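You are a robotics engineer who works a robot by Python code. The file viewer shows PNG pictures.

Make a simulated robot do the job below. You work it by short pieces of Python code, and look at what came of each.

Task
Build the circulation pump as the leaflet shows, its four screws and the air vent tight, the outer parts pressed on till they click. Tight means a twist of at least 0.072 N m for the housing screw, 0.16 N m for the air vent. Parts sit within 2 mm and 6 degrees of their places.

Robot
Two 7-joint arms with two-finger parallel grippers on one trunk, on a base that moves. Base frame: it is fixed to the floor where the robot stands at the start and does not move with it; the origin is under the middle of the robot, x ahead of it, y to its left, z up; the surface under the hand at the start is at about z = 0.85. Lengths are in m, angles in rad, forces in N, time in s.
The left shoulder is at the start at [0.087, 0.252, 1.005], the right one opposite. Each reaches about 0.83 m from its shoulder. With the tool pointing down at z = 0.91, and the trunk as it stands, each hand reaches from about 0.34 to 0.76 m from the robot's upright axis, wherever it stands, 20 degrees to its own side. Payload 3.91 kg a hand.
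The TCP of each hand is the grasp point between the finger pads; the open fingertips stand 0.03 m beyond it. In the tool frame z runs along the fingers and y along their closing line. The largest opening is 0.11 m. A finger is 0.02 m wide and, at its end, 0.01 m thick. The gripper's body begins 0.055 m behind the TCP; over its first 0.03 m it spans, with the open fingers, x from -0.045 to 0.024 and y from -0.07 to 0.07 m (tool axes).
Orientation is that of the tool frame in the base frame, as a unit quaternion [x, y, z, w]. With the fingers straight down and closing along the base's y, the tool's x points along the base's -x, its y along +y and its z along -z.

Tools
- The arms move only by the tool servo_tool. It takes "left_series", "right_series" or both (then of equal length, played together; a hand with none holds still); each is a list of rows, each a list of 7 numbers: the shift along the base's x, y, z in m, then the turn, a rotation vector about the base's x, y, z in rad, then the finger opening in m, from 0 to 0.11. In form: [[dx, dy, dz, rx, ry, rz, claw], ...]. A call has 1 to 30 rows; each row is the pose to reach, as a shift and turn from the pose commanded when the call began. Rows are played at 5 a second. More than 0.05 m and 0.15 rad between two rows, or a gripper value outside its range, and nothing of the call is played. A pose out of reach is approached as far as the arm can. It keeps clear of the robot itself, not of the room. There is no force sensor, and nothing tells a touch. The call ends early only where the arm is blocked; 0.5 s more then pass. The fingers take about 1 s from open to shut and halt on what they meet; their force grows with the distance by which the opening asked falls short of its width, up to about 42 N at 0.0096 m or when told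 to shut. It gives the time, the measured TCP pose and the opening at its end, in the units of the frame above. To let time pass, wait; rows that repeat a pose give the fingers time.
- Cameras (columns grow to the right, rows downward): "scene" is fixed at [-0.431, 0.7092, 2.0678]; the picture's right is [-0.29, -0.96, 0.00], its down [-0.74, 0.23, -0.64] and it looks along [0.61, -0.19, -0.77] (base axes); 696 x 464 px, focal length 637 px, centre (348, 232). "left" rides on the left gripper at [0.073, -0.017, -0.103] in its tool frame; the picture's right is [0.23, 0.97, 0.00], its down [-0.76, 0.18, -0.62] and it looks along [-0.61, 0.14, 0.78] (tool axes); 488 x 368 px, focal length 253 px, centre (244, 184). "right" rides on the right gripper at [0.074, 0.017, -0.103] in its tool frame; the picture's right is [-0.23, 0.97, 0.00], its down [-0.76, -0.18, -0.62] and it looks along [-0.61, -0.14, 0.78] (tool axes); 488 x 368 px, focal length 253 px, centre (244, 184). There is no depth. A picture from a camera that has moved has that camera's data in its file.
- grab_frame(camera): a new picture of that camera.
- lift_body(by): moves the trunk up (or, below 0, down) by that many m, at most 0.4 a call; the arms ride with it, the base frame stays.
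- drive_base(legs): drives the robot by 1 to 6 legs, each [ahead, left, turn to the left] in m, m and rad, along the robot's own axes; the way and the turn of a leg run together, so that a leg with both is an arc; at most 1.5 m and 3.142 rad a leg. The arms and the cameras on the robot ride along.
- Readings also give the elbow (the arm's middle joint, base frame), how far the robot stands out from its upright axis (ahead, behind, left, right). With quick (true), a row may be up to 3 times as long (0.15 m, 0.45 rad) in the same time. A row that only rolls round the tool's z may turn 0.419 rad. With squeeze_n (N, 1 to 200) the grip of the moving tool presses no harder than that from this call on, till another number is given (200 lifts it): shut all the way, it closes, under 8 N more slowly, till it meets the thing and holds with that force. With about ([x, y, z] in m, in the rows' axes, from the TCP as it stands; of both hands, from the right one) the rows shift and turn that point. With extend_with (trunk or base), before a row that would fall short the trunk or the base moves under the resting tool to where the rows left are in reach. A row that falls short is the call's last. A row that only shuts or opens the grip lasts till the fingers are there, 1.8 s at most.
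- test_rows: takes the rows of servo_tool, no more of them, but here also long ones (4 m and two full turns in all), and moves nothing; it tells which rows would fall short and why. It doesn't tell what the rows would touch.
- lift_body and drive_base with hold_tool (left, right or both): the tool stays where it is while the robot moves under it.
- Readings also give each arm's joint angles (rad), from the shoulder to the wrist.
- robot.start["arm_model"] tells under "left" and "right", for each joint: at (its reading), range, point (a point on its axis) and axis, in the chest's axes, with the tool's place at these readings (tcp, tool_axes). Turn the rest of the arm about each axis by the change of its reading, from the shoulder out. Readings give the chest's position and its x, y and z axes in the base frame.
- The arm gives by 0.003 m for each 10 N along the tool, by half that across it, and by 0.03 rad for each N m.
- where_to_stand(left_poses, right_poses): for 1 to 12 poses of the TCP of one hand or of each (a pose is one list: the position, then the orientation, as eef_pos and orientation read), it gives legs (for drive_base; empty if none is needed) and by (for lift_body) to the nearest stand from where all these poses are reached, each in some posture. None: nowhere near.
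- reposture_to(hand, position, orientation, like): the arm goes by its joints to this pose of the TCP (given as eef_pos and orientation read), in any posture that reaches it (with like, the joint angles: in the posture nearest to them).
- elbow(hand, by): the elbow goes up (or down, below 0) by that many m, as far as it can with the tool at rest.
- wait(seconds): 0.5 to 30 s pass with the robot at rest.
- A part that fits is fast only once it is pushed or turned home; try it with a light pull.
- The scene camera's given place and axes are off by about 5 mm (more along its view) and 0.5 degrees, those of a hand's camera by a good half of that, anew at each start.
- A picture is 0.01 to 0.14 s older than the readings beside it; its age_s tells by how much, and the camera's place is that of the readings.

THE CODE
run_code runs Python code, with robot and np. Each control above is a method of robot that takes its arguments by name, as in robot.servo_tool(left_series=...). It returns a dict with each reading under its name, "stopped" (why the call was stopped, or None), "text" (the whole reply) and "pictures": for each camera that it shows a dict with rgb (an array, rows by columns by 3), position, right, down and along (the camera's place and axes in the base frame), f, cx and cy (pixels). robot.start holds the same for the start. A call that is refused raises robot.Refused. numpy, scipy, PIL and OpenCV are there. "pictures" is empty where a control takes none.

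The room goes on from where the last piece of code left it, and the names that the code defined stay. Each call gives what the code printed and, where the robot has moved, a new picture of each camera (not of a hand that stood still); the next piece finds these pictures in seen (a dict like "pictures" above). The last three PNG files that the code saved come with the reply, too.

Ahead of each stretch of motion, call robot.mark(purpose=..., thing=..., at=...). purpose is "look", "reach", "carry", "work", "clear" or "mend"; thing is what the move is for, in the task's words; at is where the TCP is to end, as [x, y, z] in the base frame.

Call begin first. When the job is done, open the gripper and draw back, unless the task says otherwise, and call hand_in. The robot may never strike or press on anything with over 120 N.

Request:
begin()

```text
The code runs in /workdir/runs/start0.
t: 0.0
left_eef_pos: [0.3625, 0.5009, 1.218]
left_orientation: [-0.001, 1.0, 0.0, 0.0]
left_width: 0.1102
left_joint angles: [0.703, 2.412, 0.216, 1.283, 2.37, -2.011, -0.038]
left_elbow: [0.0953, 0.4692, 1.2568]
right_eef_pos: [0.4246, 0.0732, 1.1818]
right_orientation: [-0.001, 1.0, 0.0, 0.0]
right_width: 0.1096
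right_joint angles: [2.918, -0.129, -1.384, 0.955, -0.977, 2.011, -1.852]
right_elbow: [0.328, -0.1819, 1.2222]
trunk travel left (down, up): [-0.264, 0.25]
robot x, y, heading: [0.0026, 0.0009, 0.007]
stands out: [0.471, 0.32, 0.57, 0.314]
chest position: [0.0704, 0.0005, 1.0157]
chest axes: [[0.8144, 0.0, -0.5804], [0.0, 1.0, 0.0], [0.5804, 0.0, 0.8144]]
at 0 s; pictures: scene, right, left
```

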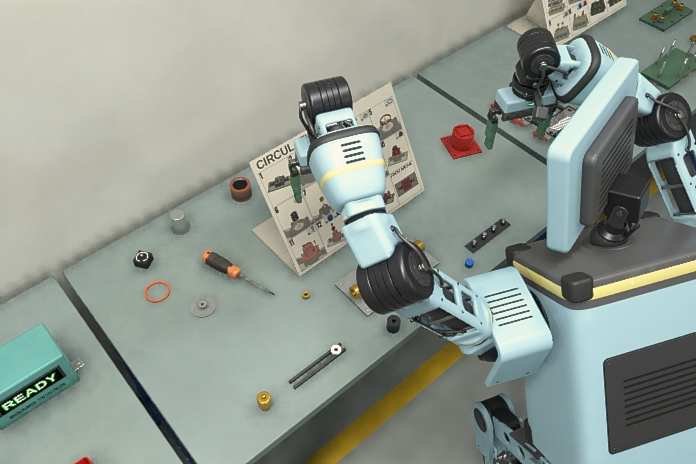

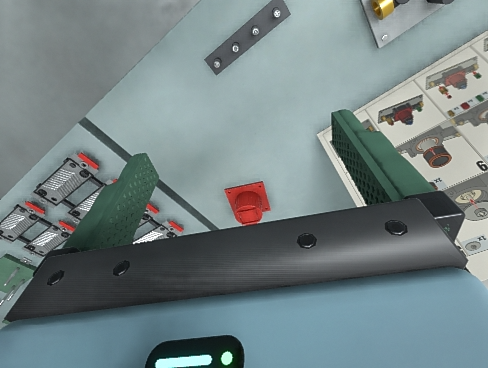

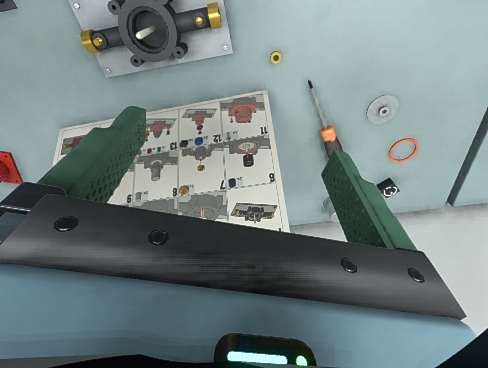

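```python
import numpy as np, cv2, os
from PIL import Image
print(robot.start.keys())
for k,v in robot.start.items():
    if k not in ('pictures','text'): print(k, v)
P=robot.start['pictures']
for c,p in P.items():
    print(c,{k:(v if k!='rgb' else v.shape) for k,v in p.items()})
def save(img,name,crop=None,s=3):
    a=img
    if crop: a=a[crop[1]:crop[3],crop[0]:crop[2]]
    a=cv2.resize(a,None,fx=s,fy=s,interpolation=cv2.INTER_CUBIC)
    Image.fromarray(a).save(name)
save(P['scene']['rgb'],'a.png',(110,60,530,430),3)
save(P['left']['rgb'][::-1,::-1].copy(),'b.png',None,3)
save(P['right']['rgb'][::-1,::-1].copy(),'c.png',None,3)
print(os.getcwd())
```

```text
dict_keys(['stopped', 'text', 't', 'left_eef_pos', 'left_orientation', 'left_width', 'left_joint angles', 'left_elbow', 'right_eef_pos', 'right_orientation', 'right_width', 'right_joint angles', 'right_elbow', 'trunk travel left (down, up)', 'robot x, y, heading', 'stands out', 'chest position', 'chest axes', 'pictures', 'arm_model'])
stopped None
t 0.0
left_eef_pos [0.3625, 0.5009, 1.218]
left_orientation [-0.001, 1.0, 0.0, 0.0]
left_width 0.1102
left_joint angles [0.703, 2.412, 0.216, 1.283, 2.37, -2.011, -0.038]
left_elbow [0.0953, 0.4692, 1.2568]
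right_eef_pos [0.4246, 0.0732, 1.1818]
right_orientation [-0.001, 1.0, 0.0, 0.0]
right_width 0.1096
right_joint angles [2.918, -0.129, -1.384, 0.955, -0.977, 2.011, -1.852]
right_elbow [0.328, -0.1819, 1.2222]
trunk travel left (down, up) [-0.264, 0.25]
robot x, y, heading [0.0026, 0.0009, 0.007]
stands out [0.471, 0.32, 0.57, 0.314]
chest position [0.0704, 0.0005, 1.0157]
chest axes [[0.8144, 0.0, -0.5804], [0.0, 1.0, 0.0], [0.5804, 0.0, 0.8144]]
arm_model {'left': {'at': [0.70389, 2.41239, 0.21572, 1.28334, 2.37051, -2.0101, -0.03805], 'range': [[-1.15192, 2.96706], [-0.40143, 2.56563], [-2.56563, 2.56563], [0.03491, 2.51327], [-2.86234, 2.86234], [-2.00713, 2.00713], [-3.00197, 3.00197]], 'point': [[0.02, 0.182, 0.0], [0.02, 0.252, 0.0], [-0.0282, 0.3185, 0.0568], [-0.121, 0.4689, 0.2114], [-0.0924, 0.493, 0.3072], [0.0097, 0.5005, 0.4893], [0.0417, 0.5005, 0.4445]], 'axis': [[0.0, -1.0, 0.0], [0.7624, 0.0, 0.6472], [0.4826, -0.6663, -0.5685], [0.5844, 0.7284, -0.3576], [-0.4888, -0.0358, -0.8717], [0.0322, -0.9992, 0.0229], [-0.5812, -0.0001, 0.8138]], 'slides': [False, False, False, False, False, False, False], 'tcp': [0.1201, 0.5005, 0.3346], 'tool_axes': [[-0.8138, -0.0015, -0.5812], [-0.0013, 1.0, -0.0008], [0.5812, 0.0001, -0.8138]]}, 'right': {'at': [2.91802, -0.12933, -1.38457, 0.9547, -0.97686, 2.00992, -1.85145], 'range': [[-1.15192, 2.96706], [-0.40143, 2.56563], [-2.56563, 2.56563], [0.03491, 2.51327], [-2.86234, 2.86234], [-2.00713, 2.00713], [-3.00197, 3.00197]], 'point': [[0.02, -0.182, 0.0], [0.02, -0.252, 0.0], [0.042, -0.2391, 0.0965], [0.0869, -0.1798, 0.3193], [0.0917, -0.1081, 0.3927], [0.0826, 0.0736, 0.4954], [0.1146, 0.0736, 0.4507]], 'axis': [[0.0, -1.0, 0.0], [0.9751, 0.0, -0.2217], [0.2199, 0.129, 0.967], [-0.9529, -0.1837, 0.2412], [-0.0433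, 0.8698, 0.4914], [-0.7819, 0.2767, -0.5586], [0.5813, -0.0002, -0.8137]], 'slides': [False, False, False, False, False, False, False], 'tcp': [0.1931, 0.0736, 0.3408], 'tool_axes': [[-0.8137, -0.0002, -0.5813], [-0.0001, 1.0, -0.0003], [0.5813, -0.0002, -0.8137]]}}
scene {'position': array([-0.431 ,  0.7092,  2.0678]), 'right': array([-0.2945, -0.9557,  0.    ]), 'down': array([-0.7372,  0.2272, -0.6364]), 'along': array([ 0.6081, -0.1874, -0.7714]), 'f': 637.4, 'cx': 348.0, 'cy': 232.0, 'age_s': 0.052, 'rgb': (464, 696, 3)}
right {'position': array([0.3519, 0.0905, 1.2837]), 'right': array([0.2265, 0.974 , 0.001 ]), 'down': array([ 0.7605, -0.1774,  0.6247]), 'along': array([ 0.6086, -0.1408, -0.7809]), 'f': 252.9, 'cx': 244.0, 'cy': 184.0, 'age_s': 0.039, 'rgb': (368, 488, 3)}
left {'position': array([0.2902, 0.483 , 1.3221]), 'right': array([-2.283e-01,  9.736e-01,  1.000e-04]), 'down': array([0.7603, 0.1782, 0.6247]), 'along': array([ 0.6082,  0.1427, -0.7808]), 'f': 252.9, 'cx': 244.0, 'cy': 184.0, 'age_s': 0.023, 'rgb': (368, 488, 3)}
/workdir/runs/start0
at 0 s; pictures: a.png, b.png, c.png
```

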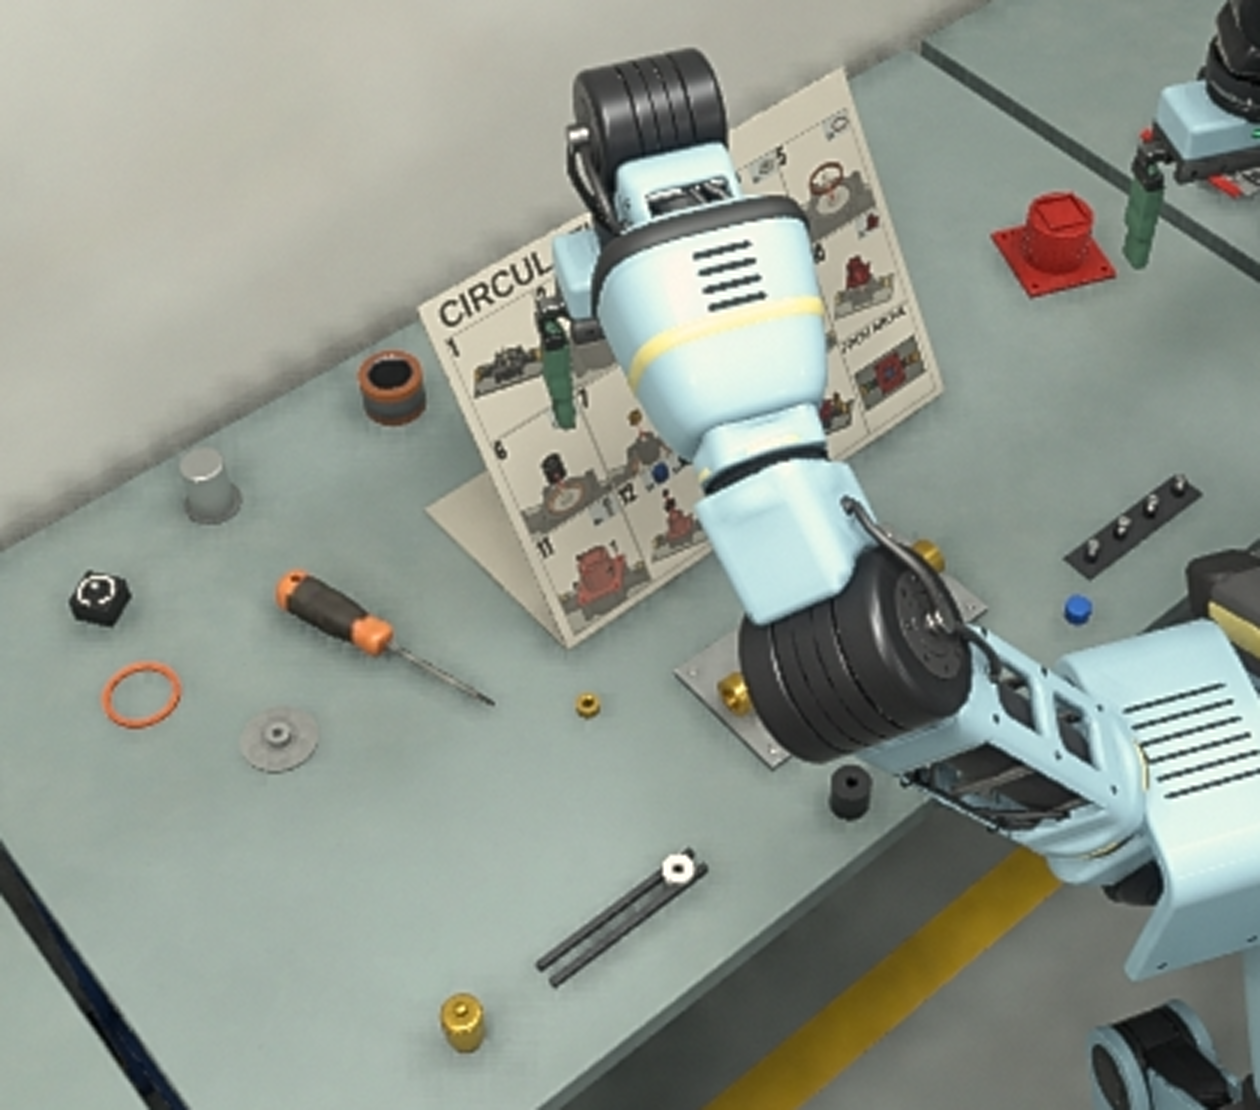

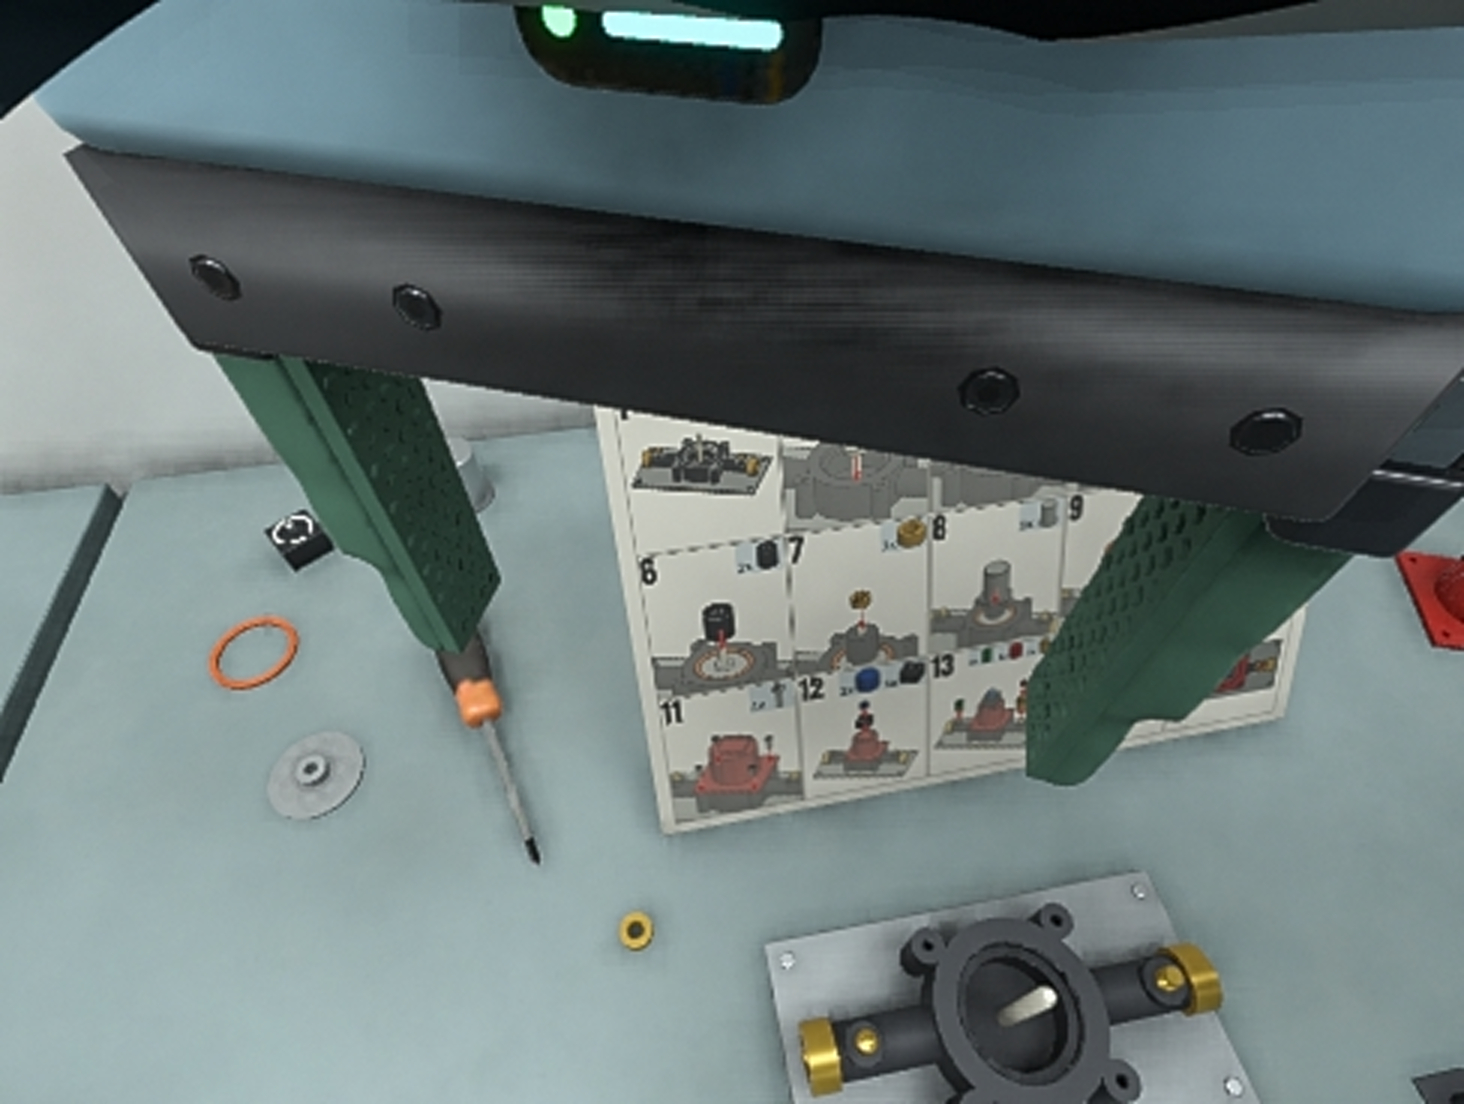

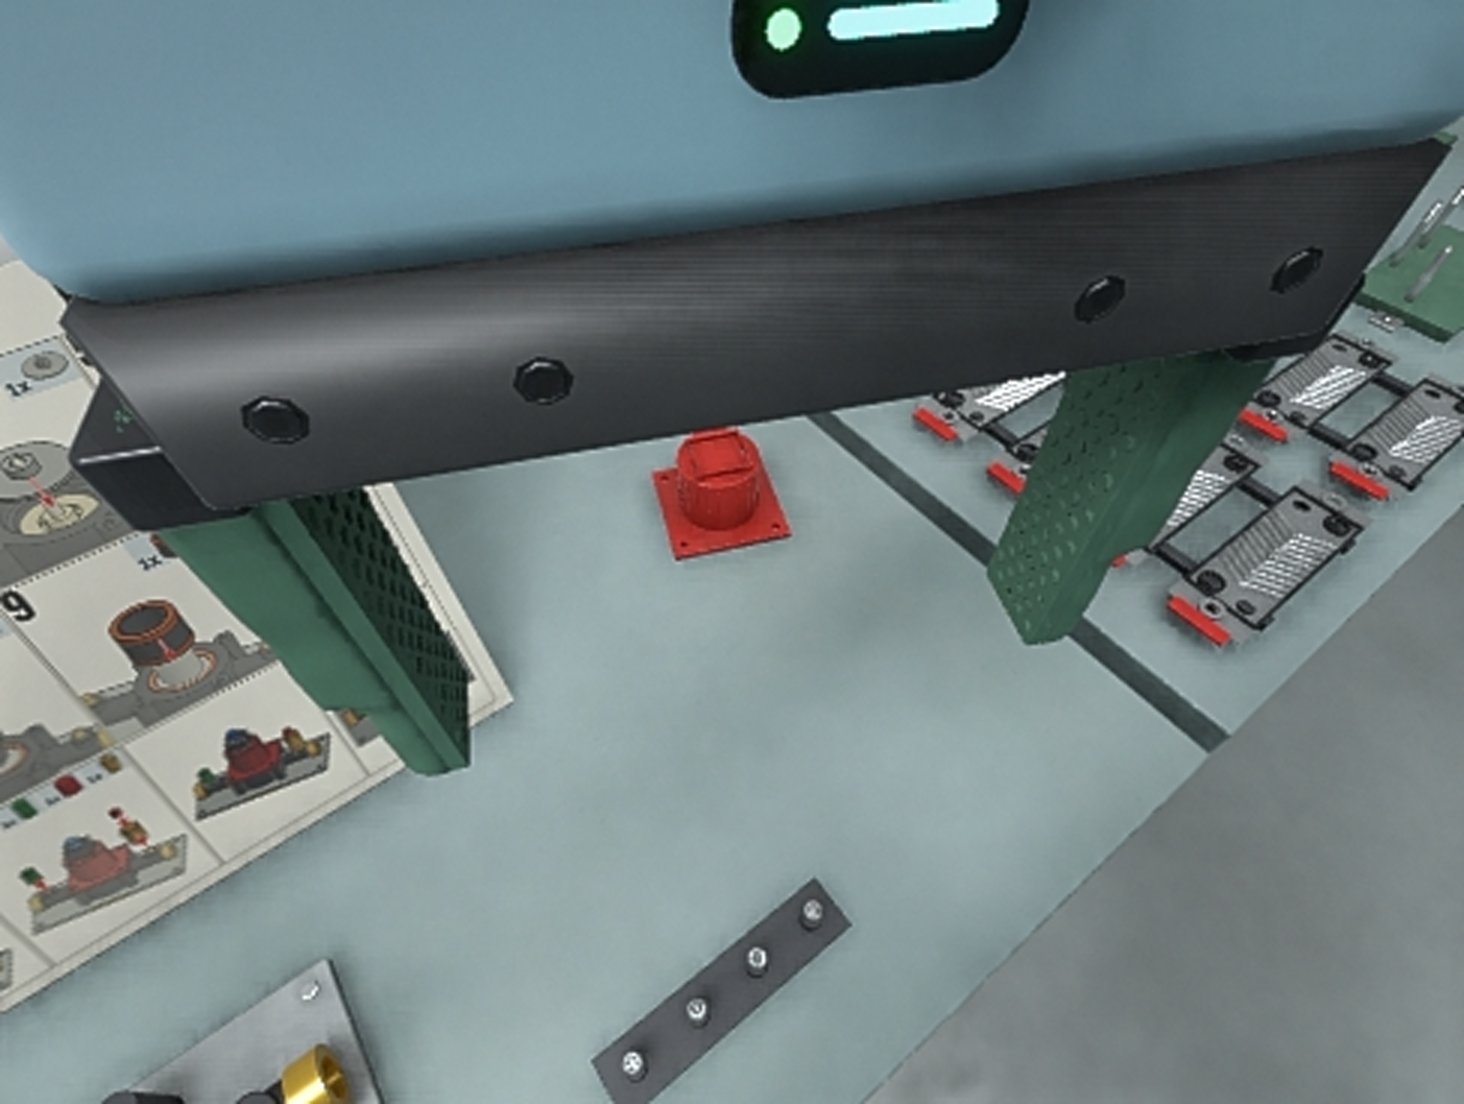

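```python
from scipy.spatial.transform import Rotation as Rot
np.set_printoptions(precision=4,suppress=True,linewidth=150)
def ray(p,u,v):
    d=p['along']+p['right']*(u-p['cx'])/p['f']+p['down']*(v-p['cy'])/p['f']
    return np.array(p['position']),d/np.linalg.norm(d)
def onz(p,u,v,z=0.85):
    o,d=ray(p,u,v); return o+d*(z-o[2])/d[2]
def proj(p,X):
    X=np.asarray(X,float)-p['position']
    z=X@p['along']
    return np.stack([p['cx']+p['f']*(X@p['right'])/z,p['cy']+p['f']*(X@p['down'])/z],-1)
def tri(obs):
    A=np.zeros((3,3));b=np.zeros(3)
    for p,u,v in obs:
        o,d=ray(p,u,v);M=np.eye(3)-np.outer(d,d);A+=M;b+=M@o
    X=np.linalg.solve(A,b)
    return X,[np.round(proj(p,X)-[u,v],2) for p,u,v in obs]
S=P['scene'];L0=P['left'];R0=P['right']
def sc(x,y): return (110+x/3,60+y/3)
for n,(x,y) in dict(leafBL=(570,648),leafBR=(942,392),leafback=(426,511),stator=(392,400),can=(212,500),cap=(100,605),oring=(141,695),disc=(279,740),drv_h=(290,590),drv_t=(493,703),bush=(587,705),plateA=(674,672),plateB=(775,768),plateC=(988,608),rotor=(850,805),hexnut=(678,875),rail2=(545,975),vent=(463,1035),blue=(1077,612),s1=(1092,555),s4=(1180,490),red=(1053,255)).items():
    print(n,onz(S,*sc(x,y)))
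def lc(x,y): return (488-x/3,368-y/3)
print(tri([(S,*sc(587,705)),(L0,*lc(636,931))]))
print(tri([(S,*sc(493,703)),(L0,*lc(537,863))]))
print(tri([(S,*sc(570,648)),(L0,*lc(666,833))]))
print(tri([(S,*sc(942,392)),(L0,*lc(1284,716)),(R0,*lc(513,701))]))
print(tri([(S,*sc(674,672)),(L0,*lc(766,944))]))
print(tri([(S,*sc(141,695)),(L0,*lc(254,653))]))
print(tri([(S,*sc(1033,296)),(R0,*lc(677,559))]))
print(tri([(S,*sc(1180,483)),(R0,*lc(813,911))]))
```

```text
leafBL [0.4344 0.5602 0.85  ]
leafBR [0.6044 0.182  0.85  ]
leafback [0.6043 0.6395 0.85  ]
stator [0.7363 0.6423 0.85  ]
can [0.6684 0.8071 0.85  ]
cap [0.5851 0.9069 0.85  ]
oring [0.4884 0.8854 0.85  ]
disc [0.4165 0.7907 0.85  ]
drv_h [0.5556 0.7601 0.85  ]
drv_t [0.4017 0.6293 0.85  ]
bush [0.3788 0.5611 0.85  ]
plateA [0.3886 0.489  0.85  ]
plateB [0.2832 0.4416 0.85  ]
plateC [0.3744 0.2333 0.85  ]
rotor [0.2368 0.3989 0.85  ]
hexnut [0.2186 0.5359 0.85  ]
rail2 [0.1714 0.6454 0.85  ]
vent [0.1451 0.7088 0.85  ]
blue [0.35   0.1674 0.85  ]
s1 [0.3994 0.1321 0.85  ]
s4 [0.4413 0.0332 0.85  ]
red [0.7369 0.0192 0.85  ]
(array([0.3767, 0.5603, 0.8518]), [array([0.54, 0.22]), array([0.52, 0.6 ])])
(array([0.3986, 0.6286, 0.8532]), [array([0.44, 0.3 ]), array([0.35, 0.58])])
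(array([0.4342, 0.5593, 0.8491]), [array([0.42, 0.22]), array([0.36, 0.47])])
(array([0.6043, 0.1763, 0.8501]), [array([ 2.07, -0.43]), array([2.42, 0.38]), array([0.92, 0.06])])
(array([0.3872, 0.4876, 0.8511]), [array([0.75, 0.12]), array([0.86, 0.66])])
(array([0.49  , 0.8857, 0.8474]), [array([0.05, 0.15]), array([0.04, 0.14])])
(array([0.7035, 0.0516, 0.8368]), [array([0.09, 0.16]), array([0.06, 0.17])])
(array([0.4439, 0.0289, 0.8531]), [array([1.39, 0.42]), array([2., 1.])])
at 0 s; pictures: none, as the robot has not moved
```

```python
BL=np.array([0.4342,0.5593,0.850]);BR=np.array([0.6043,0.1770,0.850])
ex=(BR-BL);W=np.linalg.norm(ex);ex/=W; fw=np.array([-ex[1],ex[0],0]);print(W,ex,fw)
def onplane(p,u,v,X0,n):
    o,d=ray(p,u,v); return o+d*((X0-o)@n)/(d@n)
TL=onplane(S,*sc(418,308),BL,ex);TR=onplane(S,*sc(845,68),BR,ex)
print(TL,TR,np.linalg.norm(TL-BL),np.linalg.norm(TR-BR))
from scipy.optimize import least_squares
def res(x):
    up=fw*np.cos(x[0])+np.array([0,0,1])*np.sin(x[0])
    return np.r_[proj(S,BL+up*x[1])-sc(418,308),proj(S,BR+up*x[1])-sc(845,68)]
r=least_squares(res,[1,0.3]);print(r.x,r.fun)
lup=fw*np.cos(r.x[0])+np.array([0,0,1])*np.sin(r.x[0]);LH=r.x[1]
def rect(p,O,a,b,w,h,s=3000):
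    xs=np.arange(int(w*s))/s;ys=np.arange(int(h*s))/s
    X=O+xs[None,:,None]*a+ys[:,None,None]*b
    uv=proj(p,X).astype(np.float32)
    return cv2.remap(p['rgb'],uv[...,0]-0.5,uv[...,1]-0.5,cv2.INTER_CUBIC)
for n,p in zip('abc',(S,L0,R0)):
    Image.fromarray(rect(p,BL+lup*LH,ex,-lup,W,LH)).save(n+'.png')
```

```text
0.41843434371475774 [ 0.4065 -0.9136  0.    ] [0.9136 0.4065 0.    ]
[0.5736 0.6213 1.1065] [0.7407 0.2377 1.1092] 0.2985178629100292 0.2991216364641362
[1.0435 0.2991] [ 0.4615 -0.1089 -0.3529  0.01  ]
at 0 s; pictures: a.png, b.png, c.png
```

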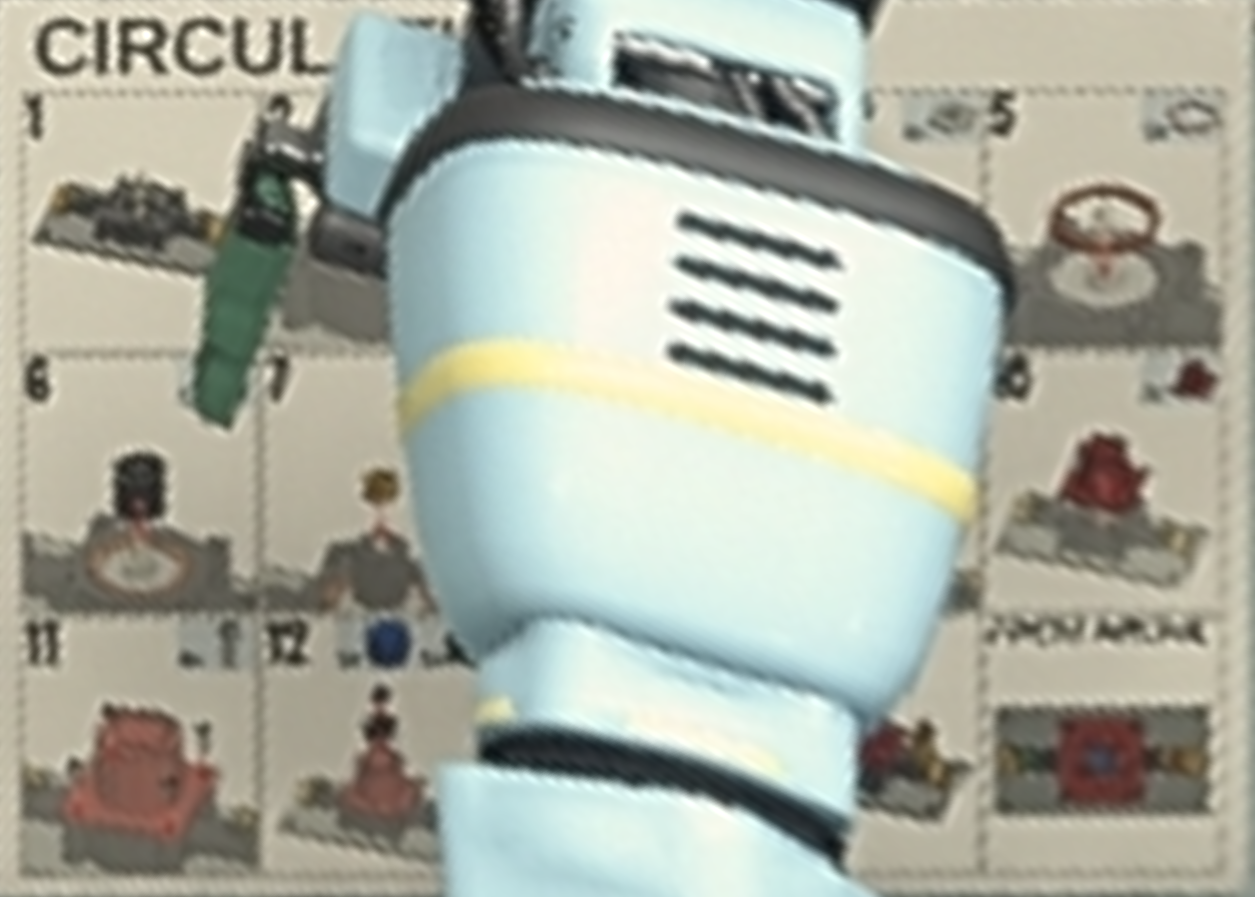

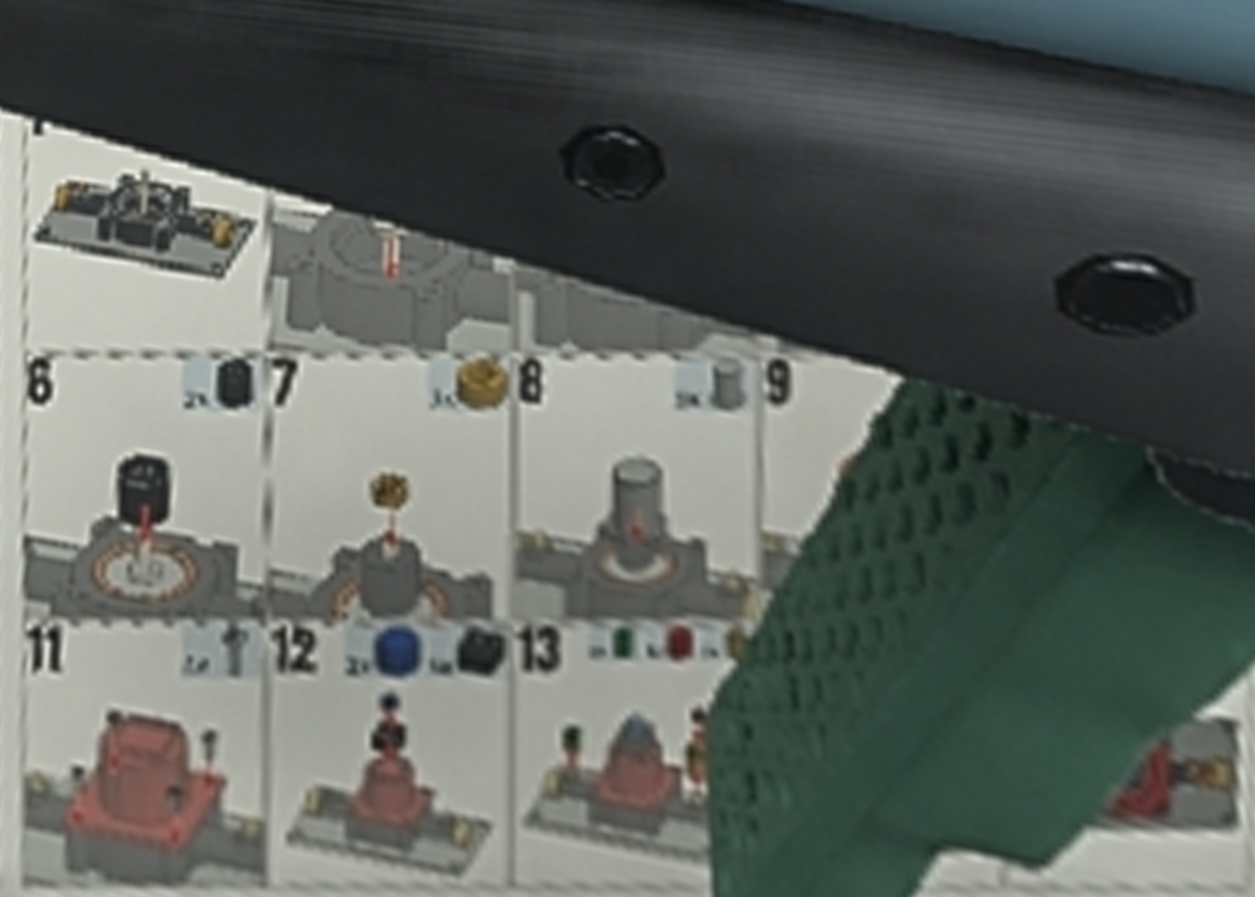

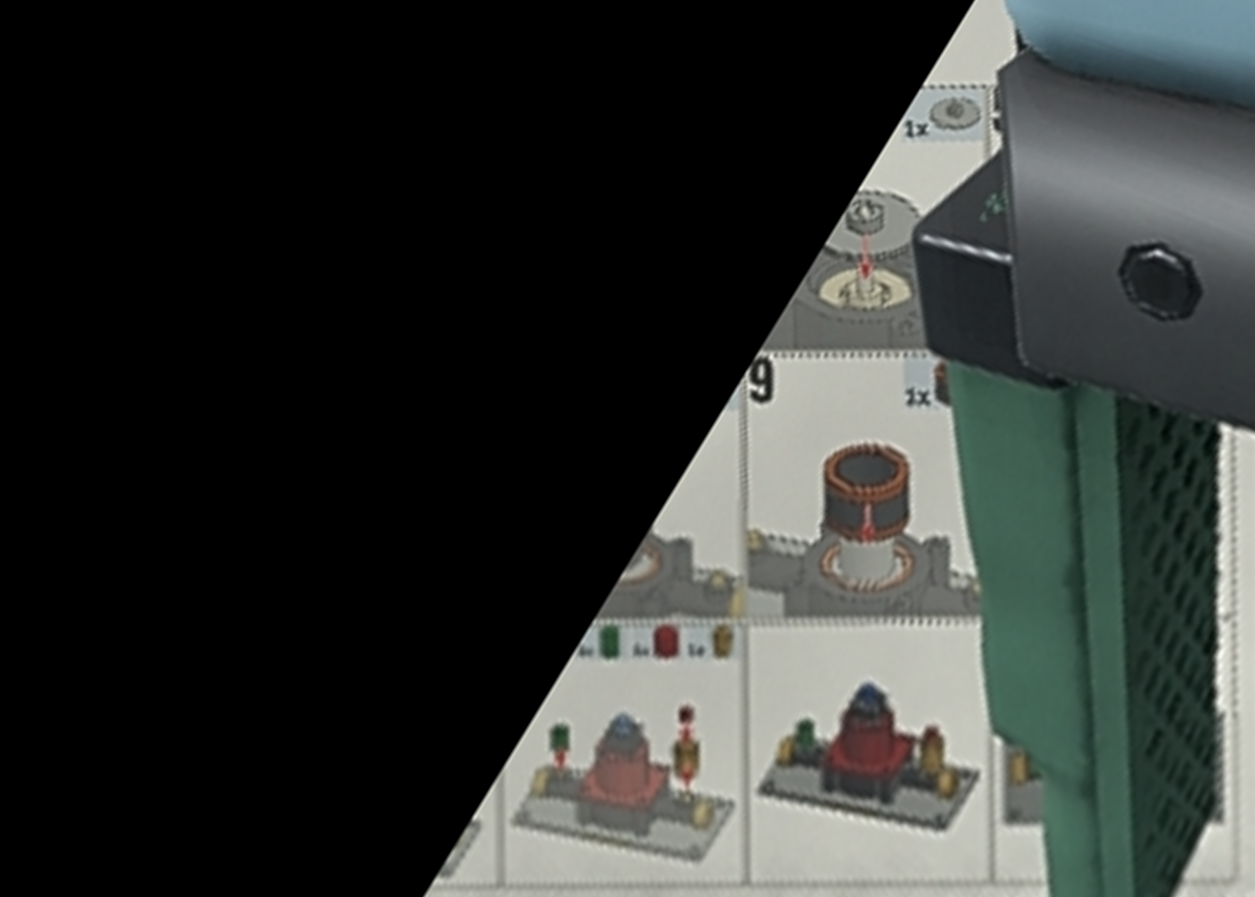

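```python
TH=np.arctan2(fw[1],fw[0]); lf=-ex; print(np.degrees(TH))
def B(u,v,z): return fw*u+lf*v+np.array([0,0,z])
def UV(X): X=np.asarray(X); return np.array([X@fw,X@lf,X[2]])
def Rdown(yaw=0,pitch=0,roll=0):
    # yaw about z from base x; pitch>0 tips the fingers forward
    R0_=np.array([[-1,0,0],[0,1,0],[0,0,-1.]])
    return Rot.from_euler('z',yaw).as_matrix()@Rot.from_euler('y',-pitch).as_matrix()@Rot.from_euler('x',roll).as_matrix()@R0_
def pose(X,R): return list(map(float,X))+list(map(float,Rot.from_matrix(R).as_quat()))
pts={}
for n,(x,y,z) in dict(stator=(392,372,0.88),can=(202,465,0.893),cap=(100,590,0.865),oring=(141,695,.852),disc=(279,740,.852),drv_h=(325,607,.862),bush=(587,703,.855),rotor=(850,783,.875),washer=(678,868,.86),vent=(463,1012,.88),blue=(1077,606,.858),s1=(1092,546,.865),s4=(1180,481,.865),red=(1058,212,.90),edge1=(540,1108,.85),edge2=(930,803,.85),back1=(0,550,.85),back2=(920,42,.85)).items():
    pts[n]=onz(S,*sc(x,y),z);print(n,pts[n],UV(pts[n]))
H0=onz(L0,*lc(1020,1015),0.885);print(H0,UV(H0))
Rd=Rdown(TH)
for names in (['stator'],['can'],['cap'],['oring'],['disc'],['washer','vent','rotor'],['stator','can','cap','oring','disc']):
    for withH in (0,1):
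        ps=[pose(pts[n]+[0,0,0.025],Rd) for n in names]+([pose(H0+[0,0,.03],Rd)] if withH else [])
        r=robot.where_to_stand(left_poses=ps);print(names,withH,r['text'])
```

```text
23.986124125301863
stator [0.7399 0.6377 0.88  ] [0.9353 0.2818 0.88  ]
can [0.6693 0.8064 0.893 ] [0.9394 0.4647 0.893 ]
cap [0.5876 0.903  0.865 ] [0.904  0.5862 0.865 ]
oring [0.4869 0.8851 0.852 ] [0.8046 0.6108 0.852 ]
disc [0.4151 0.7906 0.852 ] [0.7007 0.5535 0.852 ]
drv_h [0.521 0.736 0.862] [0.7752 0.4607 0.862 ]
bush [0.3773 0.5612 0.855 ] [0.5728 0.3594 0.855 ]
rotor [0.2404 0.3991 0.875 ] [0.3819 0.2669 0.875 ]
washer [0.2187 0.5358 0.86  ] [0.4176 0.4006 0.86  ]
vent [0.1468 0.7054 0.88  ] [0.4209 0.5848 0.88  ]
blue [0.3503 0.1685 0.858 ] [0.3885 0.0116 0.858 ]
s1 [0.3976 0.1354 0.865 ] [ 0.4184 -0.0379  0.865 ]
s4 [0.4395 0.0372 0.865 ] [ 0.4166 -0.1446  0.865 ]
red [0.7404 0.0202 0.9   ] [ 0.6847 -0.2826  0.9   ]
edge1 [0.0804 0.6714 0.85  ] [0.3464 0.5807 0.85  ]
edge2 [0.2211 0.3422 0.85  ] [0.3411 0.2228 0.85  ]
back1 [0.6658 0.9791 0.85  ] [1.0063 0.6239 0.85  ]
back2 [1.0755 0.0212 0.85  ] [ 0.9912 -0.4178  0.85  ]
[0.377  0.3568 0.885 ] [0.4895 0.1727 0.885 ]
['stator'] 0 legs: [[0.225, 0.15, 0.0], [0.0, 0.0, -0.262]]
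by: 0.2
['stator'] 1 legs: [[0.075, 0.375, 0.0], [0.0, 0.0, -0.524]]
by: 0.2
['can'] 0 legs: [[0.15, 0.375, 0.0]]
by: 0.2
['can'] 1 legs: [[0.15, 0.375, 0.0]]
by: 0.2
['cap'] 0 legs: [[0.075, 0.375, 0.0]]
by: 0.1
['cap'] 1 legs: [[0.075, 0.375, 0.0]]
by: 0.1
['oring'] 0 legs: [[0.075, 0.225, 0.0]]
by: 0.0
['oring'] 1 legs: [[0.075, 0.3, 0.0]]
by: 0.1
['disc'] 0 legs: [[0.0, 0.15, 0.0]]
by: 0.0
['disc'] 1 legs: [[0.0, 0.15, 0.0]]
by: 0.0
['washer', 'vent', 'rotor'] 0 legs: []
by: -0.1
['washer', 'vent', 'rotor'] 1 legs: []
by: -0.1
['stator', 'can', 'cap', 'oring', 'disc'] 0 legs: [[0.075, 0.375, 0.0], [0.0, 0.0, -0.524]]
by: 0.2
['stator', 'can', 'cap', 'oring', 'disc'] 1 legs: [[0.15, 0.375, 0.0]]
by: 0.2
at 0 s; pictures: scene
```

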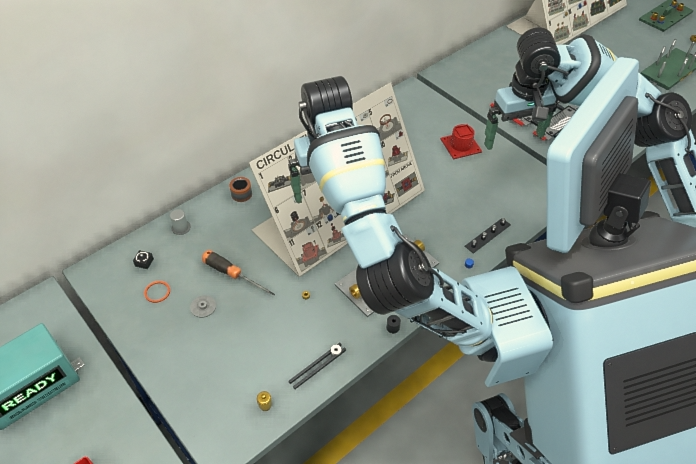

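```python
import pickle
from scipy.spatial.transform import Slerp
state=dict(robot.start)
def meas(h,r=None):
    r=r or state
    return np.array(r[h+'_eef_pos'],float),Rot.from_quat(r[h+'_orientation']).as_matrix()
cmd={h:list(meas(h))+[0.11] for h in ('left','right')}
def resync(h):
    p,R=meas(h);cmd[h][0]=p;cmd[h][1]=R
shots=[]
def keep(r,tag):
    for c,p in r.get('pictures',{}).items():
        d=dict(p);d['cam']=c;d['tag']=tag
        if c!='scene': d['tcp'],d['R']=meas(c,r if c+'_eef_pos' in r else state);d['w']=(r if c+'_width' in r else state)[c+'_width']
        shots.append(d)
keep(robot.start,'start')
def upd(r,tag=''):
    for k,v in r.items():
        if k!='pictures': state[k]=v
    keep(r,tag);return r
def last(c): return [s for s in shots if s['cam']==c][-1]
def rv(R): return Rot.from_matrix(R).as_rotvec()
def Rv(v): return Rot.from_rotvec(v).as_matrix()
def path(h,wps,step=0.04,astep=0.12,blend=0.03,endstep=None,n=None):
    """wps: list of (pos,R,width); None keeps the last. Returns absolute poses, corners rounded, eased."""
    p0,R0_,w0=cmd[h];K=[(p0,R0_,w0)]
    for p,R,w in wps:
        K.append((K[-1][0] if p is None else np.array(p,float),K[-1][1] if R is None else R,K[-1][2] if w is None else w))
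    L=[max(np.linalg.norm(b[0]-a[0]),np.linalg.norm(rv(b[1]@a[1].T))*step/astep,1e-6) for a,b in zip(K,K[1:])]
    s=np.r_[0,np.cumsum(L)]
    def lin(t):
        i=min(max(np.searchsorted(s,t,'right')-1,0),len(L)-1);f=np.clip((t-s[i])/L[i],0,1);a,b=K[i],K[i+1]
        return a[0]+(b[0]-a[0])*f,Rv(rv(b[1]@a[1].T)*f)@a[1],a[2]+(b[2]-a[2])*f
    def at(t):
        for i in range(1,len(L)):
            b=min(blend,L[i-1]/2,L[i]/2)
            if abs(t-s[i])<b:
                f=(t-s[i]+b)/(2*b);A=lin(s[i]-b);C=lin(s[i]+b);M=K[i]
                return ((1-f)**2*A[0]+2*f*(1-f)*M[0]+f*f*C[0],Rv((1-f)**2*rv(A[1]@M[1].T)+f*f*rv(C[1]@M[1].T))@M[1],lin(t)[2])
        return lin(t)
    T=s[-1];e=endstep or step/3
    m=1
    while True:
        v=np.array([min(step,step*0.45*(i+1),e*1.7**(m-1-i)) for i in range(m)])
        if v.sum()>=T and (n is None or m>=n): break
        m+=1
    ts=np.cumsum(v)/v.sum()*T
    return [at(t) for t in ts]
def rows(h,ps):
    p0,R0_,_=cmd[h]
    return [[*map(float,p-p0),*map(float,rv(R@R0_.T)),float(np.clip(w,0,0.11))] for p,R,w in ps]
def report(r,hs=('left','right')):
    if r.get('stopped'): print('STOPPED',r['stopped']);print(r['text'])
    for h in hs:
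        p,R=meas(h)
        print(h,'t',state['t'],'uvz',UV(p),'err mm',np.round((UV(p)-UV(cmd[h][0]))*1e3,2),'rot err',np.round(rv(R@cmd[h][1].T),4),'w',state[h+'_width'],'q',state[h+'_joint angles'])
def play(left=None,right=None,tag='',quiet=False,**kw):
    D={h:list(ps) for h,ps in (('left',left),('right',right)) if ps}
    n=max(len(p) for p in D.values())
    for h in D: D[h]+= [D[h][-1]]*(n-len(D[h]))
    for i in range(0,n,30):
        r=robot.servo_tool(**{h+'_series':rows(h,D[h][i:i+30]) for h in D},**kw)
        for h in D: cmd[h]=list(D[h][i:i+30][-1])
        upd(r,tag)
        if r.get('stopped'): break
    if not quiet or r.get('stopped'): report(r,D.keys())
    return r
def test(left=None,right=None):
    D={h:ps for h,ps in (('left',left),('right',right)) if ps}
    r=robot.test_rows(**{h+'_series':rows(h,D[h][:30]) for h in D});print(r['text']);return r
def mark(purpose,thing,at): robot.mark(purpose=purpose,thing=thing,at=[float(x) for x in at])
# camera model in the tool frame
CAM={}
for h in ('left','right'):
    p=P[h];t,R=meas(h,robot.start)
    CAM[h]=(R.T@(p['position']-t),R.T@np.c_[p['right'],p['down'],p['along']]);print(CAM[h])
def camat(h,t,R):
    o,C=CAM[h];C=R@C
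    return dict(position=t+R@o,right=C[:,0],down=C[:,1],along=C[:,2],f=252.9,cx=244.,cy=184.)
Rl=Rdown(TH-np.radians(10),np.radians(40));tl=B(0.545,0.165,1.09)
c=camat('left',tl,Rl);print(UV(c['position']))
for a in (0.0,0.09,0.25,0.41):
    print([np.round(proj(c,BL+ex*a+lup*b)) for b in (0.005,0.09,0.18,0.27)])
ps=path('left',[(tl,Rl,None)]);print(len(ps));test(left=ps)
```

```text
(array([ 0.0723, -0.0178, -0.1041]), array([[ 0.2264, -0.7607, -0.6085],
       [ 0.9741,  0.1767,  0.1415],
       [-0.0001, -0.6247,  0.7808]]))
(array([ 0.0727,  0.0174, -0.1019]), array([[-0.2284, -0.7601, -0.6083],
       [ 0.9735, -0.1789, -0.142 ],
       [-0.001 , -0.6247,  0.7809]]))
[0.4214 0.1688 1.1232]
[array([448., -11.]), array([419.,  81.]), array([393., 160.]), array([372., 226.])]
[array([357., -22.]), array([337.,  70.]), array([319., 150.]), array([304., 216.])]
[array([200., -40.]), array([195.,  52.]), array([190., 132.]), array([186., 199.])]
[array([ 49., -58.]), array([58., 34.]), array([ 65., 115.]), array([ 71., 182.])]
8
every row is in reach
at 0 s; pictures: scene
```

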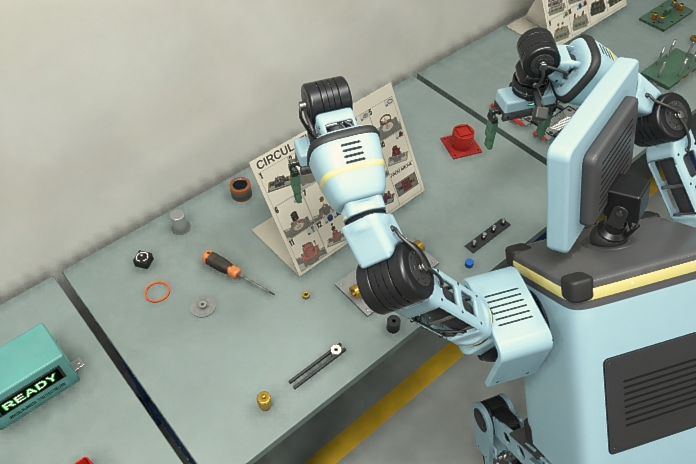

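```python
Rl=Rdown(TH-np.radians(12),np.radians(35));tl=B(0.535,0.165,1.085)
c=camat('left',tl,Rl);print(UV(c['position']))
for a in (0.0,0.09,0.25,0.41):
    print([np.round(proj(c,BL+ex*a+lup*b)) for b in (0.015,0.09,0.18,0.27)])
mark('look','leaflet',tl)
r=play(left=path('left',[(tl,Rl,None)]),tag='leaflet')
print(r['text'])
p=last('left')
Image.fromarray(rect(p,BL+lup*LH,ex,-lup,W,LH,3600)).save('a.png')
```

```text
[0.4149 0.1724 1.1288]
[array([428.,  29.]), array([410., 101.]), array([392., 177.]), array([376., 243.])]
[array([344.,  22.]), array([332.,  93.]), array([319., 168.]), array([307., 234.])]
[array([202.,  11.]), array([198.,  80.]), array([194., 154.]), array([190., 219.])]
[array([69.,  0.]), array([72., 68.]), array([ 76., 141.]), array([ 79., 205.])]
left t 2.1 uvz [0.5333 0.1636 1.0853] err mm [-1.72 -1.35  0.3 ] rot err [ 0.0042 -0.0017 -0.002 ] w 0.1102 q [0.932, 2.297, 0.19, 2.215, 1.974, -1.127, 0.904]
t: 2.1
left_eef_pos: [0.4207, 0.3663, 1.0853]
left_orientation: [-0.098, 0.948, 0.033, 0.3]
left_width: 0.1102
left_joint angles: [0.932, 2.297, 0.19, 2.215, 1.974, -1.127, 0.904]
left_elbow: [0.0448, 0.4965, 1.226]
right_eef_pos: [0.4245, 0.0733, 1.1818]
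right_orientation: [-0.001, 1.0, 0.0, 0.0]
right_width: 0.1096
right_joint angles: [2.92, -0.131, -1.384, 0.951, -0.977, 2.012, -1.852]
right_elbow: [0.327, -0.1777, 1.2301]
left joints allow a turn about the tool's z of: [4.014, -2.269]
trunk travel left (down, up): [-0.264, 0.25]
robot x, y, heading: [0.0026, 0.0009, 0.007]
stands out: [0.471, 0.32, 0.578, 0.314]
chest position: [0.0707, -0.0005, 1.0152]
chest axes: [[0.8139, 0.0, -0.581], [0.0, 1.0, 0.0], [0.581, 0.0, 0.8139]]
at 2 s; pictures: scene, left, a.png
```

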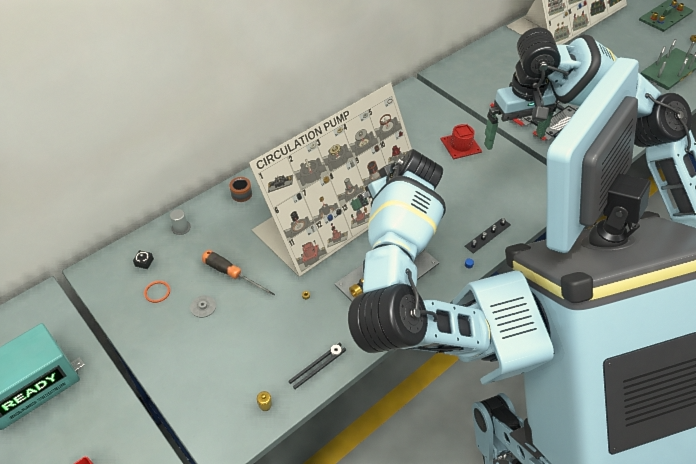

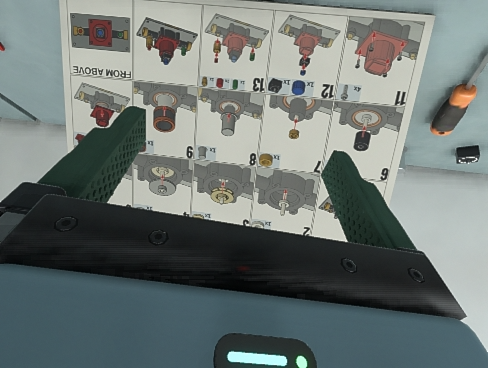

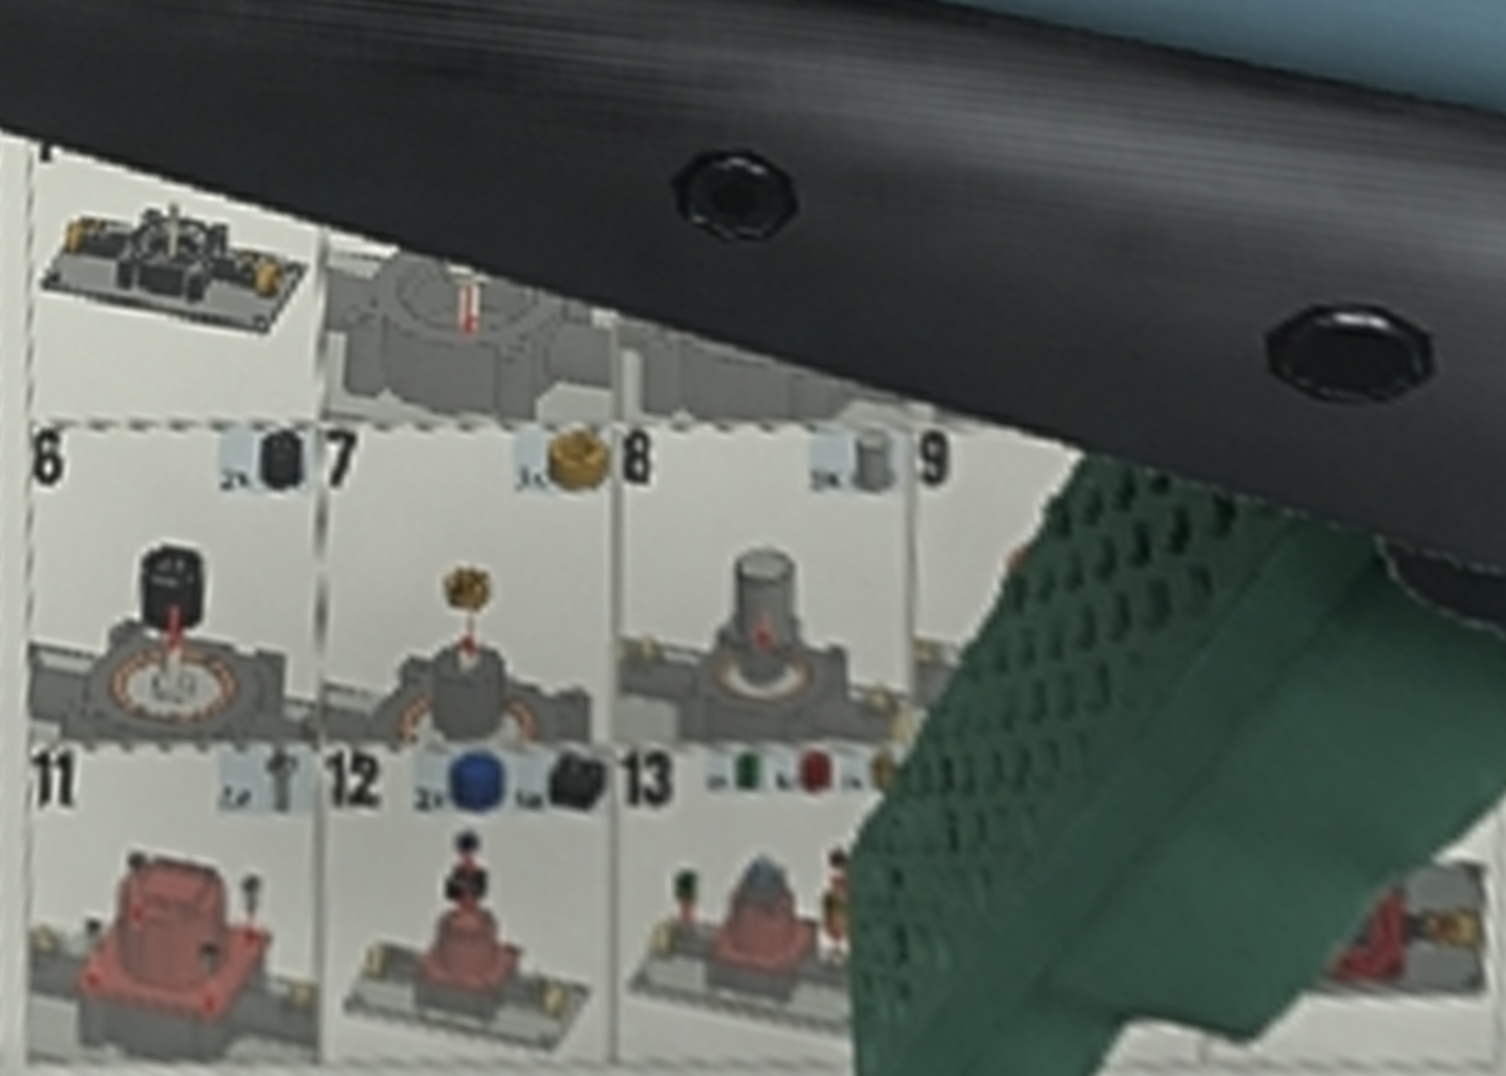

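```python
print(r['pictures'].keys(),seen.keys())
def grab(c,tag=''):
    r=robot.grab_frame(camera=c);upd(r,tag);return last(c)
p=grab('left','leaflet');print(state['text'])
print({k:v for k,v in p.items() if k!='rgb'})
print(np.abs(p['rgb'].astype(float)-seen['left']['rgb']).mean())
Image.fromarray(rect(p,BL+lup*LH,ex,-lup,W,LH,3600)).save('a.png')
s_=grab('scene','leaflet')
Image.fromarray(rect(s_,BL+lup*LH,ex,-lup,W,LH/2,3600)).save('b.png')
```

```text
dict_keys([]) dict_keys(['scene', 'right', 'left'])
taken
{'position': array([0.3072, 0.3259, 1.1267]), 'right': array([-0.3848,  0.9141, -0.1279]), 'down': array([0.2219, 0.2261, 0.9485]), 'along': array([ 0.8959,  0.3366, -0.2898]), 'f': 252.9, 'cx': 244.0, 'cy': 184.0, 'age_s': 0.018, 'cam': 'left', 'tag': 'leaflet', 'tcp': array([0.4207, 0.3663, 1.0853]), 'R': array([[-0.8007, -0.2057,  0.5627],
       [-0.1661,  0.9786,  0.1214],
       [-0.5756,  0.0038, -0.8177]]), 'w': 0.1102}
11.142924759444048
at 2 s; pictures: a.png, b.png
```

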